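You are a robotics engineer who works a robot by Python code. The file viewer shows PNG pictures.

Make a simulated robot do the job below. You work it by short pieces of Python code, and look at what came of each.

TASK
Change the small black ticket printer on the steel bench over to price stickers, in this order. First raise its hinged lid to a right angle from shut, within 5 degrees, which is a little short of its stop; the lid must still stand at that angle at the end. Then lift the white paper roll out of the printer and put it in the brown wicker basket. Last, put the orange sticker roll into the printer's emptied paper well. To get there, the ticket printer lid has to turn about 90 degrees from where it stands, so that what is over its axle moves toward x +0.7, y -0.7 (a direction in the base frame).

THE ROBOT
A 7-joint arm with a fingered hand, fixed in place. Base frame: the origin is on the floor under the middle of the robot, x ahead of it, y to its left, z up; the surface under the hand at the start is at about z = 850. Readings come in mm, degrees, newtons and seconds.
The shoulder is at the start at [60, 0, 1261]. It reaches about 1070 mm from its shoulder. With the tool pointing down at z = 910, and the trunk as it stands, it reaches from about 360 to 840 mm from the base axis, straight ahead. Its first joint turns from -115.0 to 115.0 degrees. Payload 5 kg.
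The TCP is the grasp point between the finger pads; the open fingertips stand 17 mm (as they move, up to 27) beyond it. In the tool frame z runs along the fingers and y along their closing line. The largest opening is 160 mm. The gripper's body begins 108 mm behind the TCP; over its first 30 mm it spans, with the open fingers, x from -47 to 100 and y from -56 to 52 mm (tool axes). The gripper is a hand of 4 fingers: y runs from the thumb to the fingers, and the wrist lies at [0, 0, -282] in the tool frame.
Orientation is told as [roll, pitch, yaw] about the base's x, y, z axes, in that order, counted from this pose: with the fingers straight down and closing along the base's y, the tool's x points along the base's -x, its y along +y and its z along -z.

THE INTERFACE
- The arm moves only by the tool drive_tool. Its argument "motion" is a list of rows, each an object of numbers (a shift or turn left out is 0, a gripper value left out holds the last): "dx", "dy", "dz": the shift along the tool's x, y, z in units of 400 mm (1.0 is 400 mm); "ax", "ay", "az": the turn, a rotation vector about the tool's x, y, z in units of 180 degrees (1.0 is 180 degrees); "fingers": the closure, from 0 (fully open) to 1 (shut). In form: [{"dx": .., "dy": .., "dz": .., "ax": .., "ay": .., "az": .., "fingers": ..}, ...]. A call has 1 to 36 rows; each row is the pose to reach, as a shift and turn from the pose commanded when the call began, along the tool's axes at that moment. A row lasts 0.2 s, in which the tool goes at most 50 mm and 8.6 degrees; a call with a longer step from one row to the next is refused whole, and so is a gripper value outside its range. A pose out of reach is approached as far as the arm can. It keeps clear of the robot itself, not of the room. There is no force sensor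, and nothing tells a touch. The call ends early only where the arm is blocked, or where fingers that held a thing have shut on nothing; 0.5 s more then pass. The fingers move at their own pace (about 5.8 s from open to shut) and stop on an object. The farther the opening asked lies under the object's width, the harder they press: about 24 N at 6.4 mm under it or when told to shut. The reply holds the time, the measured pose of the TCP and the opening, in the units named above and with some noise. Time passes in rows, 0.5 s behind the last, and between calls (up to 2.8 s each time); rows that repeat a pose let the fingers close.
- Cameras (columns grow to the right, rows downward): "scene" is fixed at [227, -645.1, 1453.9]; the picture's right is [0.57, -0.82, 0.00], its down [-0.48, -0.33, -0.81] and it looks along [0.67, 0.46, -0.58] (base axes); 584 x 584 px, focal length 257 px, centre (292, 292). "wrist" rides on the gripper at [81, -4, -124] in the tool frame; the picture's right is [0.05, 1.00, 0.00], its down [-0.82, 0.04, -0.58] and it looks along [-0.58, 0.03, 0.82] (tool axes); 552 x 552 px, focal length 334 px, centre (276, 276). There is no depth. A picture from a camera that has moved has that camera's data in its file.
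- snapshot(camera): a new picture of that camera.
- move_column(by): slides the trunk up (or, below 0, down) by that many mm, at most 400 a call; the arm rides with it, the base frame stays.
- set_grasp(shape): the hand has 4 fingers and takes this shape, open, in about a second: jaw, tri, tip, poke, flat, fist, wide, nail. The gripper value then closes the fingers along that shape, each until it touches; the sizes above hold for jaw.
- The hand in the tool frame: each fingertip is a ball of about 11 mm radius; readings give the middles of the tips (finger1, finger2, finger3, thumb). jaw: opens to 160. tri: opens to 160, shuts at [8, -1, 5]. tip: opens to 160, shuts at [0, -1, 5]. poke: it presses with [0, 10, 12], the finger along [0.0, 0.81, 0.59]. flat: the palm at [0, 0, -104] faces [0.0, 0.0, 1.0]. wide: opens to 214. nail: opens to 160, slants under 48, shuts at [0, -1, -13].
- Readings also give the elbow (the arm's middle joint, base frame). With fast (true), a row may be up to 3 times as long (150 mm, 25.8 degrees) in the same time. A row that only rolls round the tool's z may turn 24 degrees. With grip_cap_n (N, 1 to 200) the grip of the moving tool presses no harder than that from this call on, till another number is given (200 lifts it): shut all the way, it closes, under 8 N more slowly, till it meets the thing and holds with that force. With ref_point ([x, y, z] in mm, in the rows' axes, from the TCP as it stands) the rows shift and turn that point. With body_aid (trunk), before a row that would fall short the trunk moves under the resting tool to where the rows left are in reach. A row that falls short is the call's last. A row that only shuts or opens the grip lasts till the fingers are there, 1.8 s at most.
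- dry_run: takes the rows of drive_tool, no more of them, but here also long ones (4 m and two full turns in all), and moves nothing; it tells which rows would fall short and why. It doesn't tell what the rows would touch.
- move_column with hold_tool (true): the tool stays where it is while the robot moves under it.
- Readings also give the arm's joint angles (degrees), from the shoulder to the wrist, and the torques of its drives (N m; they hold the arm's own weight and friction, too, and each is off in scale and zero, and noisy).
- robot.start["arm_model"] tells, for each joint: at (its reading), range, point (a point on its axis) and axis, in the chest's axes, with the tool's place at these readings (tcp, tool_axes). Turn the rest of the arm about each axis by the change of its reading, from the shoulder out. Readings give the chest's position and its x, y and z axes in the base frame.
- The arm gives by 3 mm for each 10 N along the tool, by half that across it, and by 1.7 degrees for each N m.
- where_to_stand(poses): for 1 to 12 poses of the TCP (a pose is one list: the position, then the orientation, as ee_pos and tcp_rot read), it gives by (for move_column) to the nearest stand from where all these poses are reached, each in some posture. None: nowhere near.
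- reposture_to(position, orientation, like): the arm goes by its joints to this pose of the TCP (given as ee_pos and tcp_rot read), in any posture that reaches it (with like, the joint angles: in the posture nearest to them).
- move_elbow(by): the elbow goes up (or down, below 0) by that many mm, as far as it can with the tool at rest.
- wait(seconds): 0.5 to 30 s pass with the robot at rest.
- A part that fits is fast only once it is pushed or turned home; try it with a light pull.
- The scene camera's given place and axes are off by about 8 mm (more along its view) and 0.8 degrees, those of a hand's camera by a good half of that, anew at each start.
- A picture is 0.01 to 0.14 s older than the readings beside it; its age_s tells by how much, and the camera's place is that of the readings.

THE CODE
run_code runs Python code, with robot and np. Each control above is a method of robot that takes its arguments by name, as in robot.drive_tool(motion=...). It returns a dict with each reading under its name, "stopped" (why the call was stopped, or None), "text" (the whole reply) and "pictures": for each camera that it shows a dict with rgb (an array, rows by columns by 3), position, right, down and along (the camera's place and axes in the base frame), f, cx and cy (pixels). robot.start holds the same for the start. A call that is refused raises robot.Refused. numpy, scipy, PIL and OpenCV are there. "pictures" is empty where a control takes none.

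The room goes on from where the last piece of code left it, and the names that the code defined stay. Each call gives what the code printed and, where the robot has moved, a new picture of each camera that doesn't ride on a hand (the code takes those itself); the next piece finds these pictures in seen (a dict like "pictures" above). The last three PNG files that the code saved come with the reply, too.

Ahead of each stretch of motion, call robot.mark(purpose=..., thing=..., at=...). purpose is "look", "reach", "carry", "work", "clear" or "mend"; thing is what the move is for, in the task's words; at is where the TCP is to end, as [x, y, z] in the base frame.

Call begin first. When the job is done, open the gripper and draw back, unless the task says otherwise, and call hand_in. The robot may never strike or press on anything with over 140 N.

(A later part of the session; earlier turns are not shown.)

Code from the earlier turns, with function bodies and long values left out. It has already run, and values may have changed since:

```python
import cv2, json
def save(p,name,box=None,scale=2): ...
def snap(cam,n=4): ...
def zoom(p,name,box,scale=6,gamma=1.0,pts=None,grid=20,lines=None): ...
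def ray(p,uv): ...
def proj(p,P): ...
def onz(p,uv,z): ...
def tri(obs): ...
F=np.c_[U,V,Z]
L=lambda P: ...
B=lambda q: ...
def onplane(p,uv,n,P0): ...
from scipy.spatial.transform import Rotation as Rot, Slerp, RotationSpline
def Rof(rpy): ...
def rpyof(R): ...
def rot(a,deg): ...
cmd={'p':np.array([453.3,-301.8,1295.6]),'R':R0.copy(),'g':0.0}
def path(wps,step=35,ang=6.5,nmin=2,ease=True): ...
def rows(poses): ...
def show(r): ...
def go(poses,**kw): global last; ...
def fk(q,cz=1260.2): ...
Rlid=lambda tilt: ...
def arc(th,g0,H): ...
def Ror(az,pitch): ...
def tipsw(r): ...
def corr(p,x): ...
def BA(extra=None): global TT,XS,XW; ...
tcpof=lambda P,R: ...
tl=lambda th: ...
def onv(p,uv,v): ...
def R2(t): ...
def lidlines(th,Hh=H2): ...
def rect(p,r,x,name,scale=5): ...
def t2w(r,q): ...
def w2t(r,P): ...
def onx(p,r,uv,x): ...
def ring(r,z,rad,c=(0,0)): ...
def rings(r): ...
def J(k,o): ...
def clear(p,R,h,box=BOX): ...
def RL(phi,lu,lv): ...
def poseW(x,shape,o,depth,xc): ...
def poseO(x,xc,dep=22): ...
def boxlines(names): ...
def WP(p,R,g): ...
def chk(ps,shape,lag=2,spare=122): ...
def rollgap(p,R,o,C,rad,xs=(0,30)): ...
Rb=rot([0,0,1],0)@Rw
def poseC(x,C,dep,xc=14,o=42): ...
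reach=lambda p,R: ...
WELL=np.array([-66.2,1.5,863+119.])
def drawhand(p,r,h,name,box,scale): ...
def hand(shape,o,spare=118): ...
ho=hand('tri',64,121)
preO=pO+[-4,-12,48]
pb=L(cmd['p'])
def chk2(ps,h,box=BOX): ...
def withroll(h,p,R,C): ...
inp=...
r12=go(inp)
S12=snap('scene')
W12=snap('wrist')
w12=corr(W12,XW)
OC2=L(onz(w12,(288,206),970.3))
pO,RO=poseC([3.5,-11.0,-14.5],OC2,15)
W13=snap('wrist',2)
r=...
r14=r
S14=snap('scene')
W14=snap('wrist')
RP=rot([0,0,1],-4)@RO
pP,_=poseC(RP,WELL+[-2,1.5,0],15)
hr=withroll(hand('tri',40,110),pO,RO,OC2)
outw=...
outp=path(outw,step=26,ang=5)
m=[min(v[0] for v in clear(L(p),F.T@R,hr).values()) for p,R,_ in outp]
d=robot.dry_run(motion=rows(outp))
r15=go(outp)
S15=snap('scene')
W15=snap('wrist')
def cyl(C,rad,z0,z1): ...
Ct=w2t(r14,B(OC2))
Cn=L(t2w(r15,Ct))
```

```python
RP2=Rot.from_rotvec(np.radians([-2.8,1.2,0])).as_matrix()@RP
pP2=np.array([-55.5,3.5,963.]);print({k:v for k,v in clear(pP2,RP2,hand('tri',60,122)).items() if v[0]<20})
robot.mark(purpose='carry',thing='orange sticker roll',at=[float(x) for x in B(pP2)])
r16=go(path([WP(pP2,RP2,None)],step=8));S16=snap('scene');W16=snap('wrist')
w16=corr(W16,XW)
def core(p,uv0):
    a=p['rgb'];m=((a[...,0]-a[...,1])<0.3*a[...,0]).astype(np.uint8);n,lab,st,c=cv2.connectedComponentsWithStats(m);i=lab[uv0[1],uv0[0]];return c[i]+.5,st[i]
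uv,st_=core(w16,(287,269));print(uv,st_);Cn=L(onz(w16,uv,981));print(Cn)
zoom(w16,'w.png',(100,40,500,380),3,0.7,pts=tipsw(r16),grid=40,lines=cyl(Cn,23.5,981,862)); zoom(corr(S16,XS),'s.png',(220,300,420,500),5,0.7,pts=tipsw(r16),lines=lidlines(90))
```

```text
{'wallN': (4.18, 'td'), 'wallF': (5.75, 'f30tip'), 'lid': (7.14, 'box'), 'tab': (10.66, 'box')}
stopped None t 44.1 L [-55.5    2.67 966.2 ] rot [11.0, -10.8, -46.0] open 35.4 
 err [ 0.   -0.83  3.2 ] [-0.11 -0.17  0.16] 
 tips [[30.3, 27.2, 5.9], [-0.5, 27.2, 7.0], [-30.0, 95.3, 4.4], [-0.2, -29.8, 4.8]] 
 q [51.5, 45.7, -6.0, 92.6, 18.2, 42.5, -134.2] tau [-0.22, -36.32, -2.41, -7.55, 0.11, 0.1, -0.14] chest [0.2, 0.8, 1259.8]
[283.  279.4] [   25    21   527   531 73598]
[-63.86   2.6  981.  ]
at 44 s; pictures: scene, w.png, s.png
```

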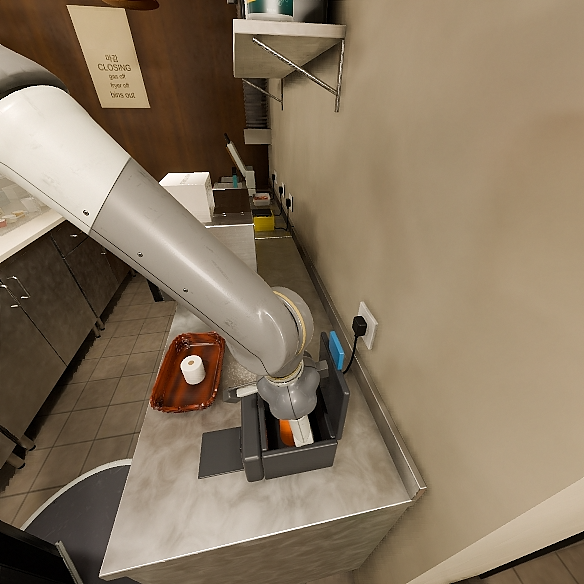

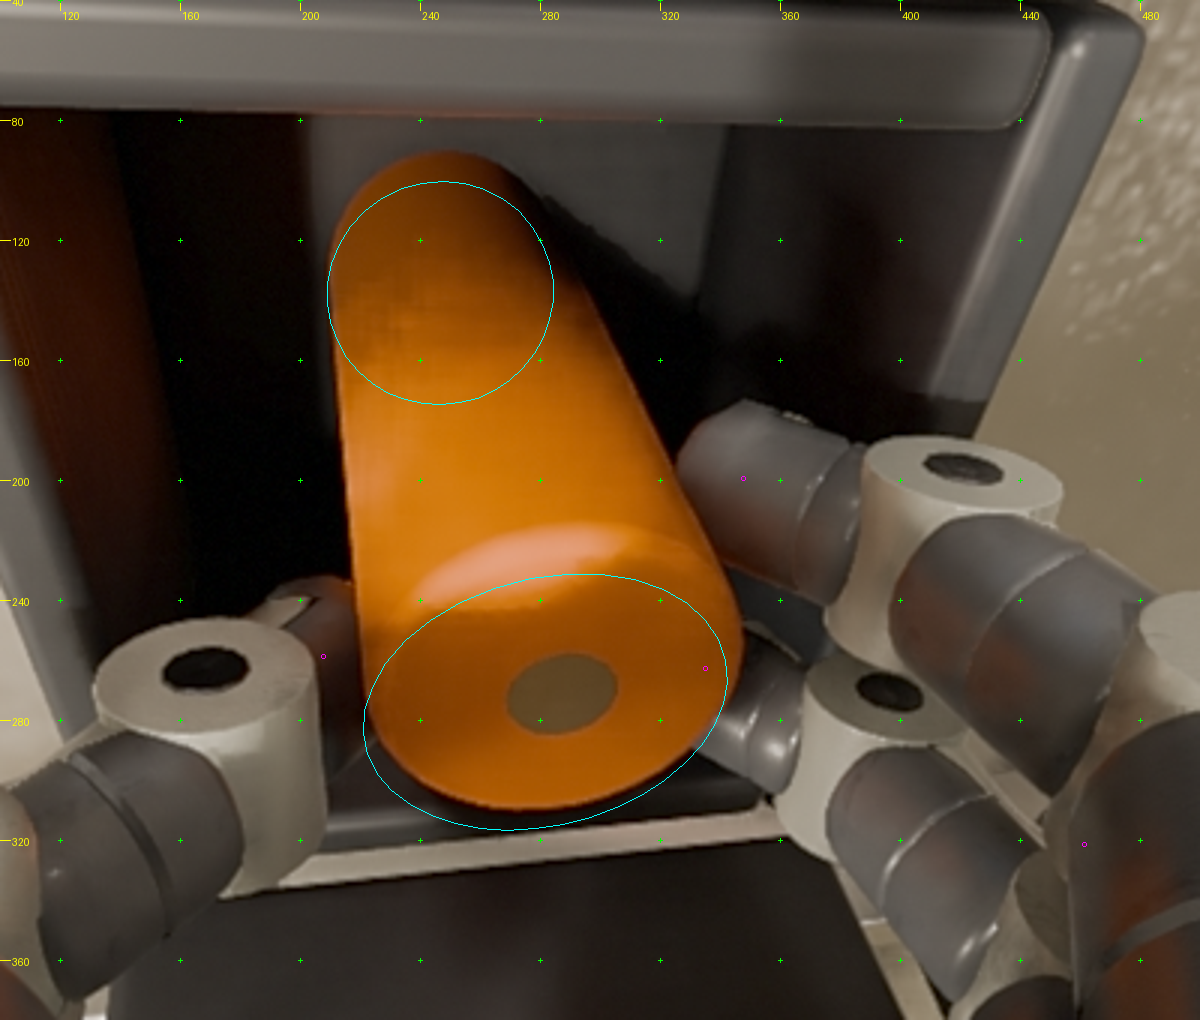

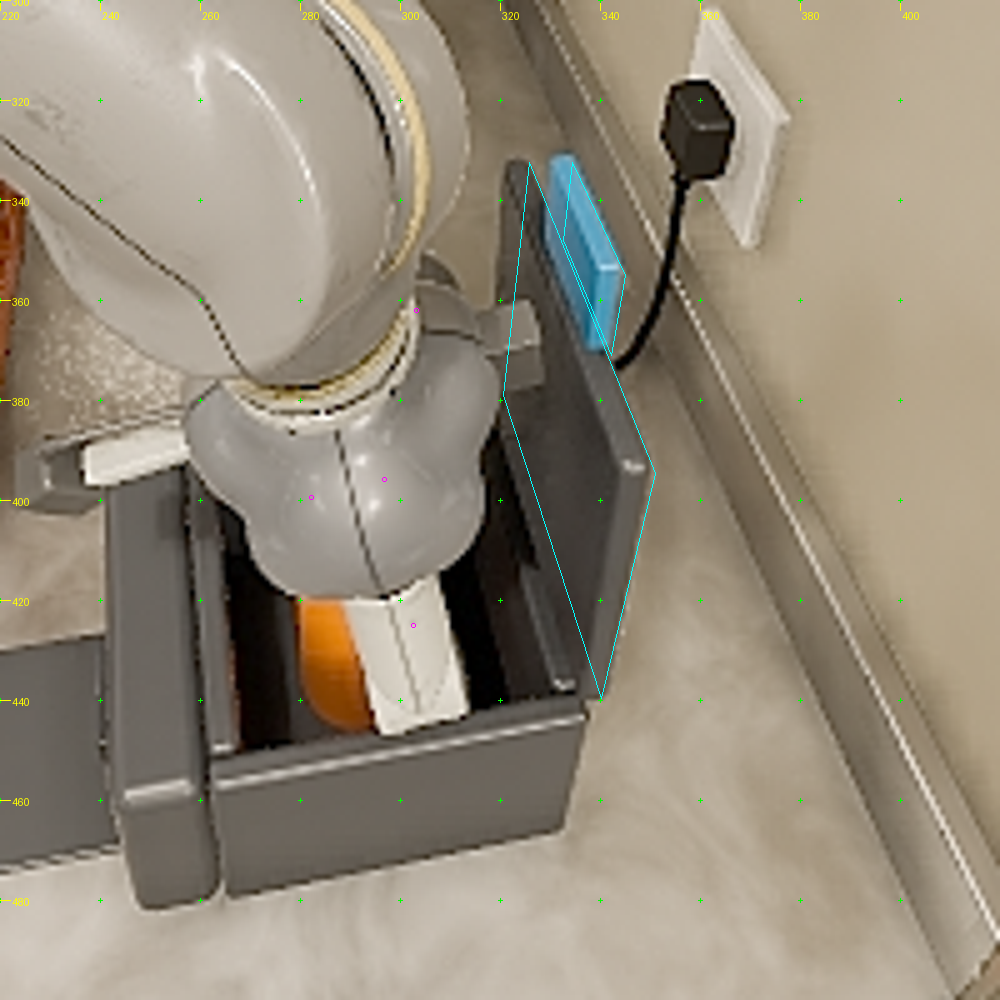

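```python
endp=[-190,10,1150]
robot.mark(purpose='clear',thing='orange sticker roll',at=[float(x) for x in B(endp)])
r=go([(cmd['p'],cmd['R'],0.635)])
assert r['opening']>50
pp=path([WP(pP2+[-1,-1,55],RP2,0.58),WP([-100,4,1085],RP2,0.44),WP(endp,RP2,0.25)],step=20,ang=5)
print([min(v[0] for v in clear(L(p),F.T@R,hand('tri',160*(1-g),123)).values()) for p,R,g in pp])
pp[-1]=(pp[-1][0],pp[-1][1],0.0)
r17=go(pp);S17=snap('scene',6);W17=snap('wrist',6)
zoom(corr(W17,XW),'w.png',(0,0,552,552),2,0.7,grid=40); zoom(corr(S17,XS),'s.png',(135,290,415,500),5,0.7)
zoom(corr(S17,XS),'s2.png',(290,315,380,450),9,0.7,lines=lidlines(85)[:4]+lidlines(95)[:4],grid=10)
```

```text
stopped None t 45.8 L [-56.7    2.32 964.5 ] rot [11.0, -10.8, -46.2] open 57.8 
 err [-1.2  -1.18  1.5 ] [-0.11 -0.17 -0.04] 
 tips [[29.7, 39.6, 5.9], [-0.5, 39.2, 5.4], [-29.9, 121.4, -10.7], [0.1, -40.0, 4.2]] 
 q [51.6, 45.8, -6.0, 92.7, 18.4, 42.3, -134.3] tau [-0.48, -41.58, -1.75, -9.34, 0.45, 0.09, -0.17] chest [0.4, 0.6, 1259.7]
[7.11, 10.78, 11.16, 14.61, 28.93, 43.59, 59.81, 76.5, 92.54, 108.17, 122.86, 139.05, 156.64, 165.57, 168.66]
stopped None t 49.3 L [-188.83    9.66 1150.7 ] rot [11.0, -10.8, -46.2] open 159.1 
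 err [ 1.17 -0.34  0.7 ] [-0.11 -0.17 -0.04] 
 tips [[29.9, 89.6, 6.4], [-0.6, 89.8, 7.2], [-29.9, 124.7, -14.1], [-0.4, -88.1, 5.0]] 
 q [49.6, 13.3, -9.8, 114.0, 6.8, 54.7, -132.2] tau [-0.5, -26.44, -1.57, -10.39, 0.47, 0.17, -0.15] chest [0.5, 0.6, 1259.7]
at 49 s; pictures: scene, w.png, s.png, s2.png
```

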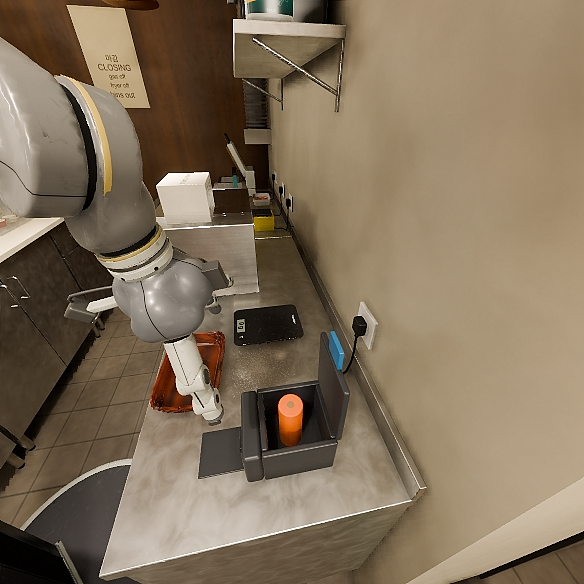

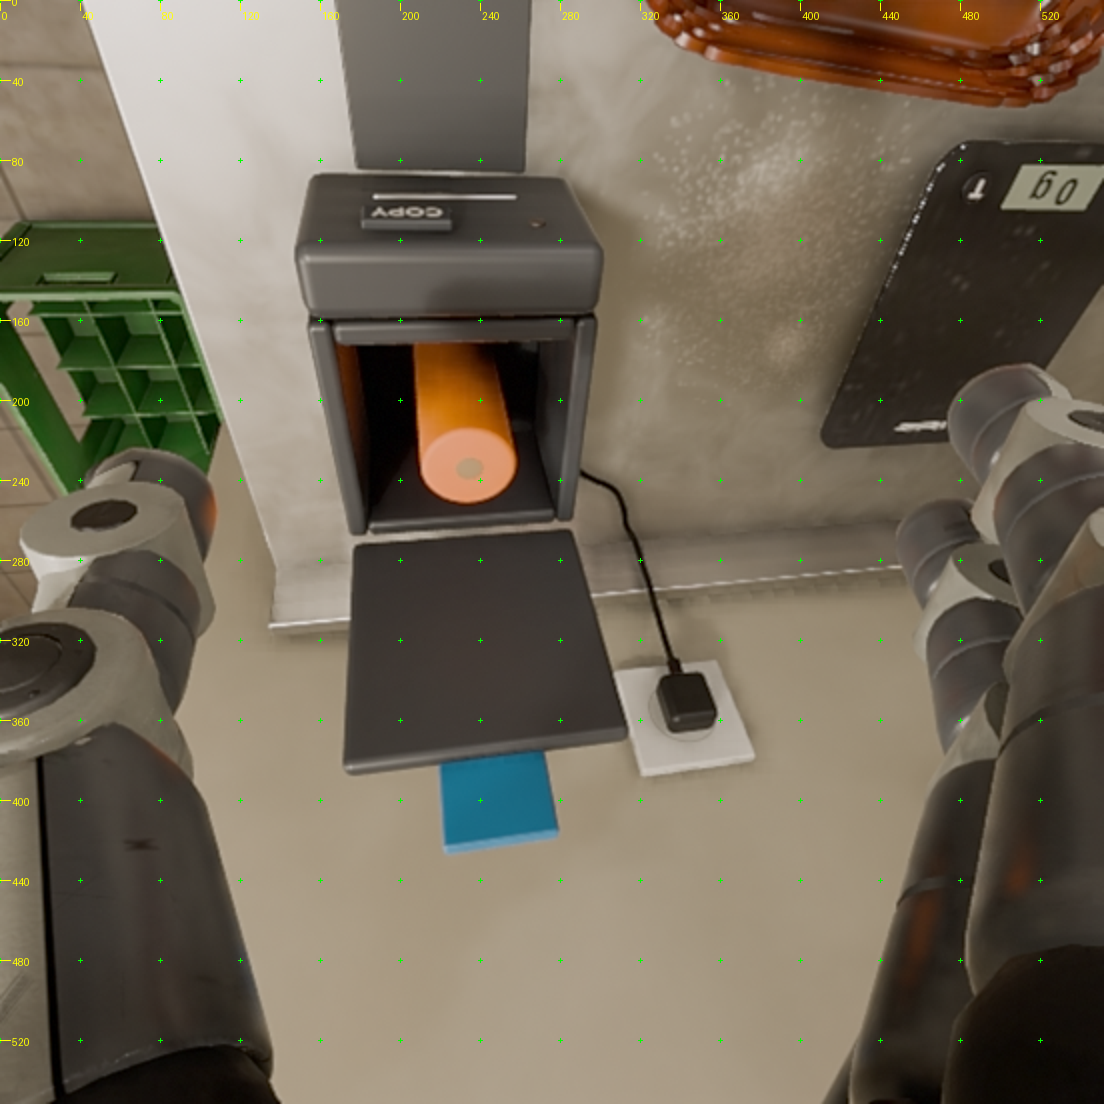

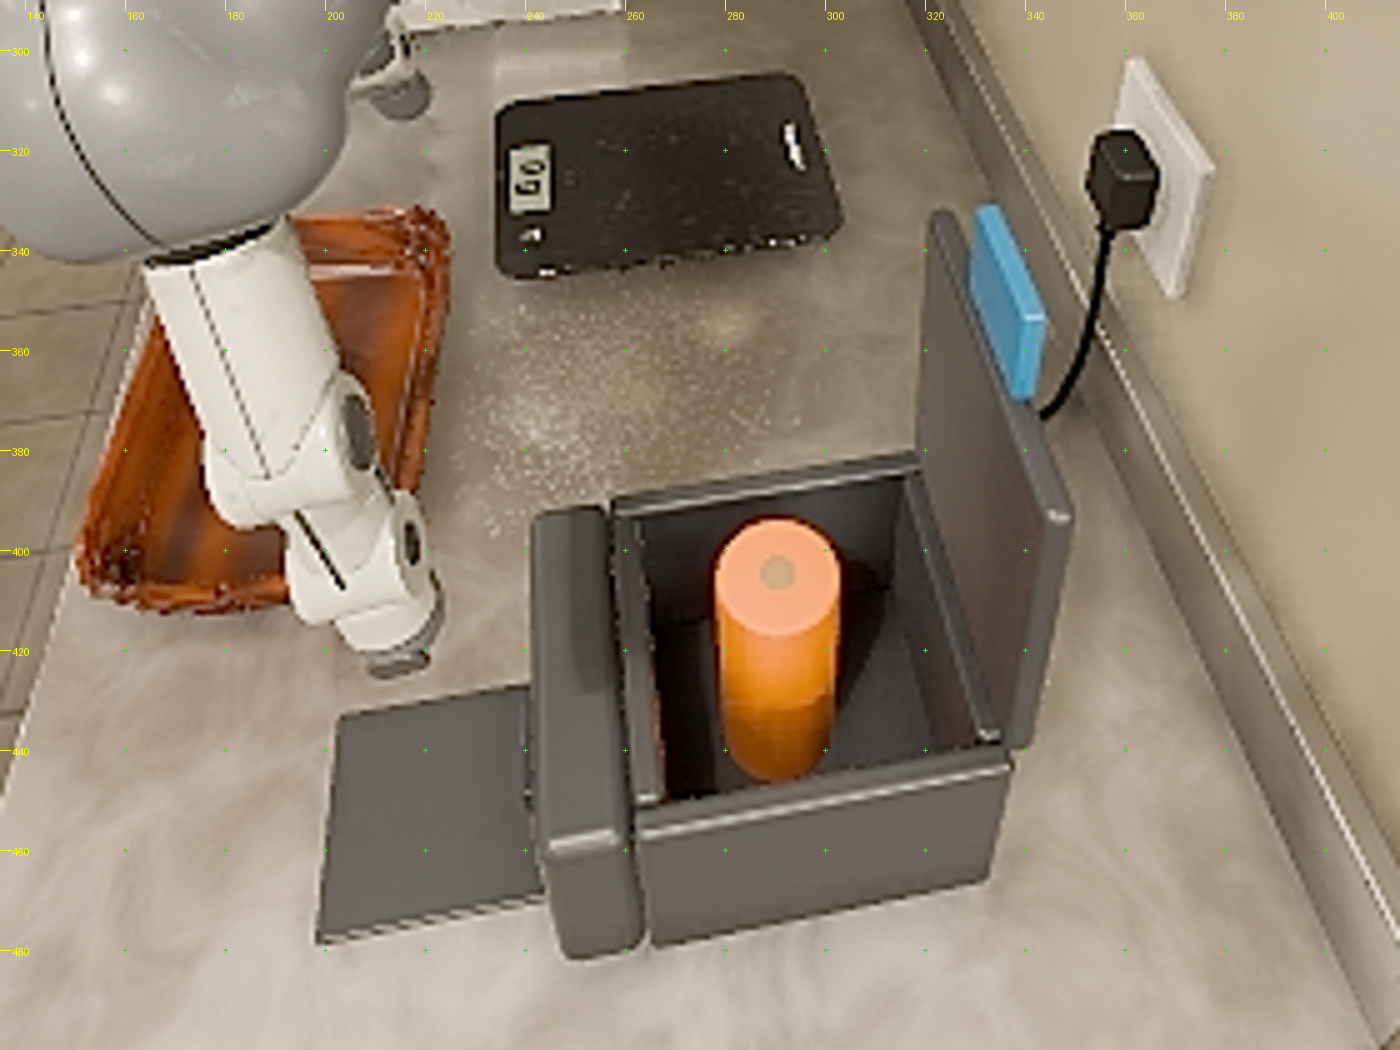

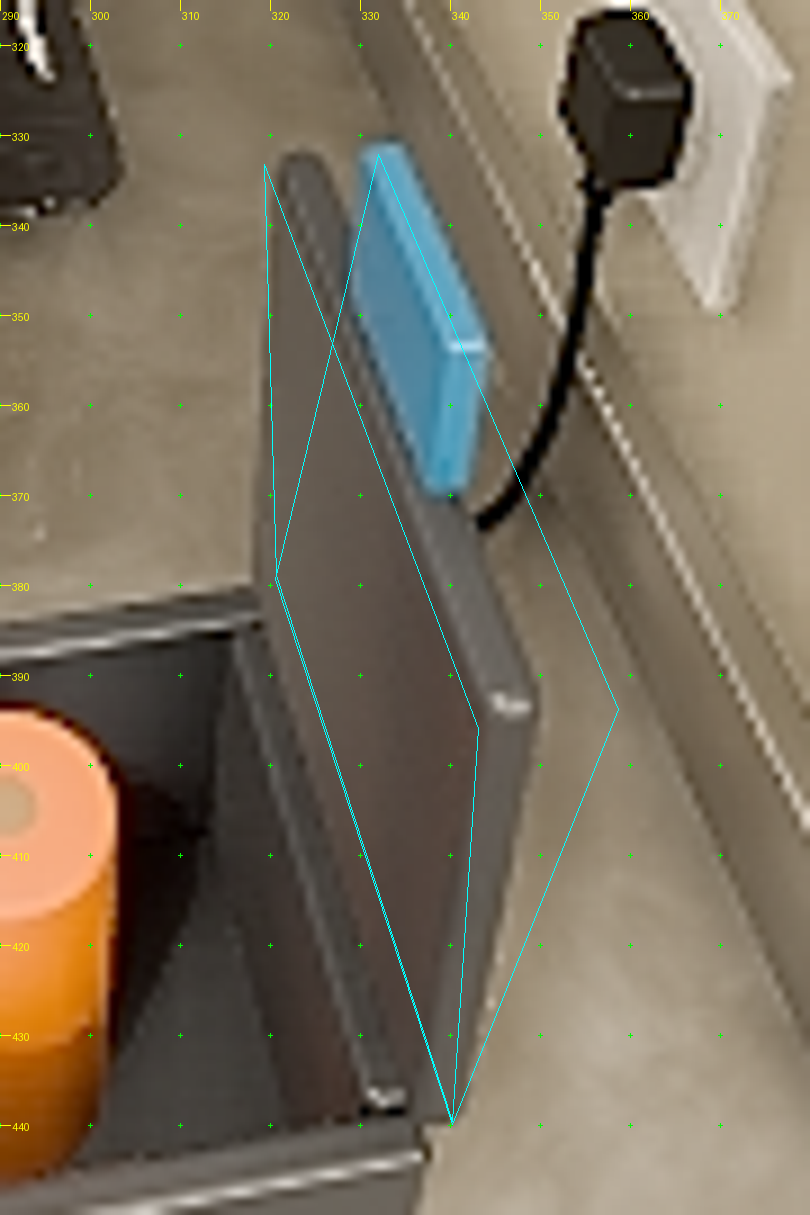

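```python
s17=corr(S17,XS);w17=corr(W17,XW)
for n,a,b,v in (('near outer edge',(341.1,438.5),(349.8,395),-64.5),('far inner edge',(318,379.5),(320.8,334),67.5)):
    A_,B_=onv(s17,a,v),onv(s17,b,v);d=B_-A_;print(n,A_,B_,np.degrees(np.arctan2(d[2],-d[0])))
print('orange top',L(tri([(s17,(290.4,404.4)),(w17,(234.7,234))])[0]))
```

```text
near outer edge [  8.45 -64.5  961.35] [   5.71  -64.5  1097.62] 88.84891145468208
far inner edge [  1.41  67.5  955.18] [  -2.23   67.5  1096.95] 88.52815354561389
orange top [-72.59   3.88 982.37]
at 49 s; pictures: none, as the robot has not moved
```

Request:
hand_in()

```text
Handed in.
```

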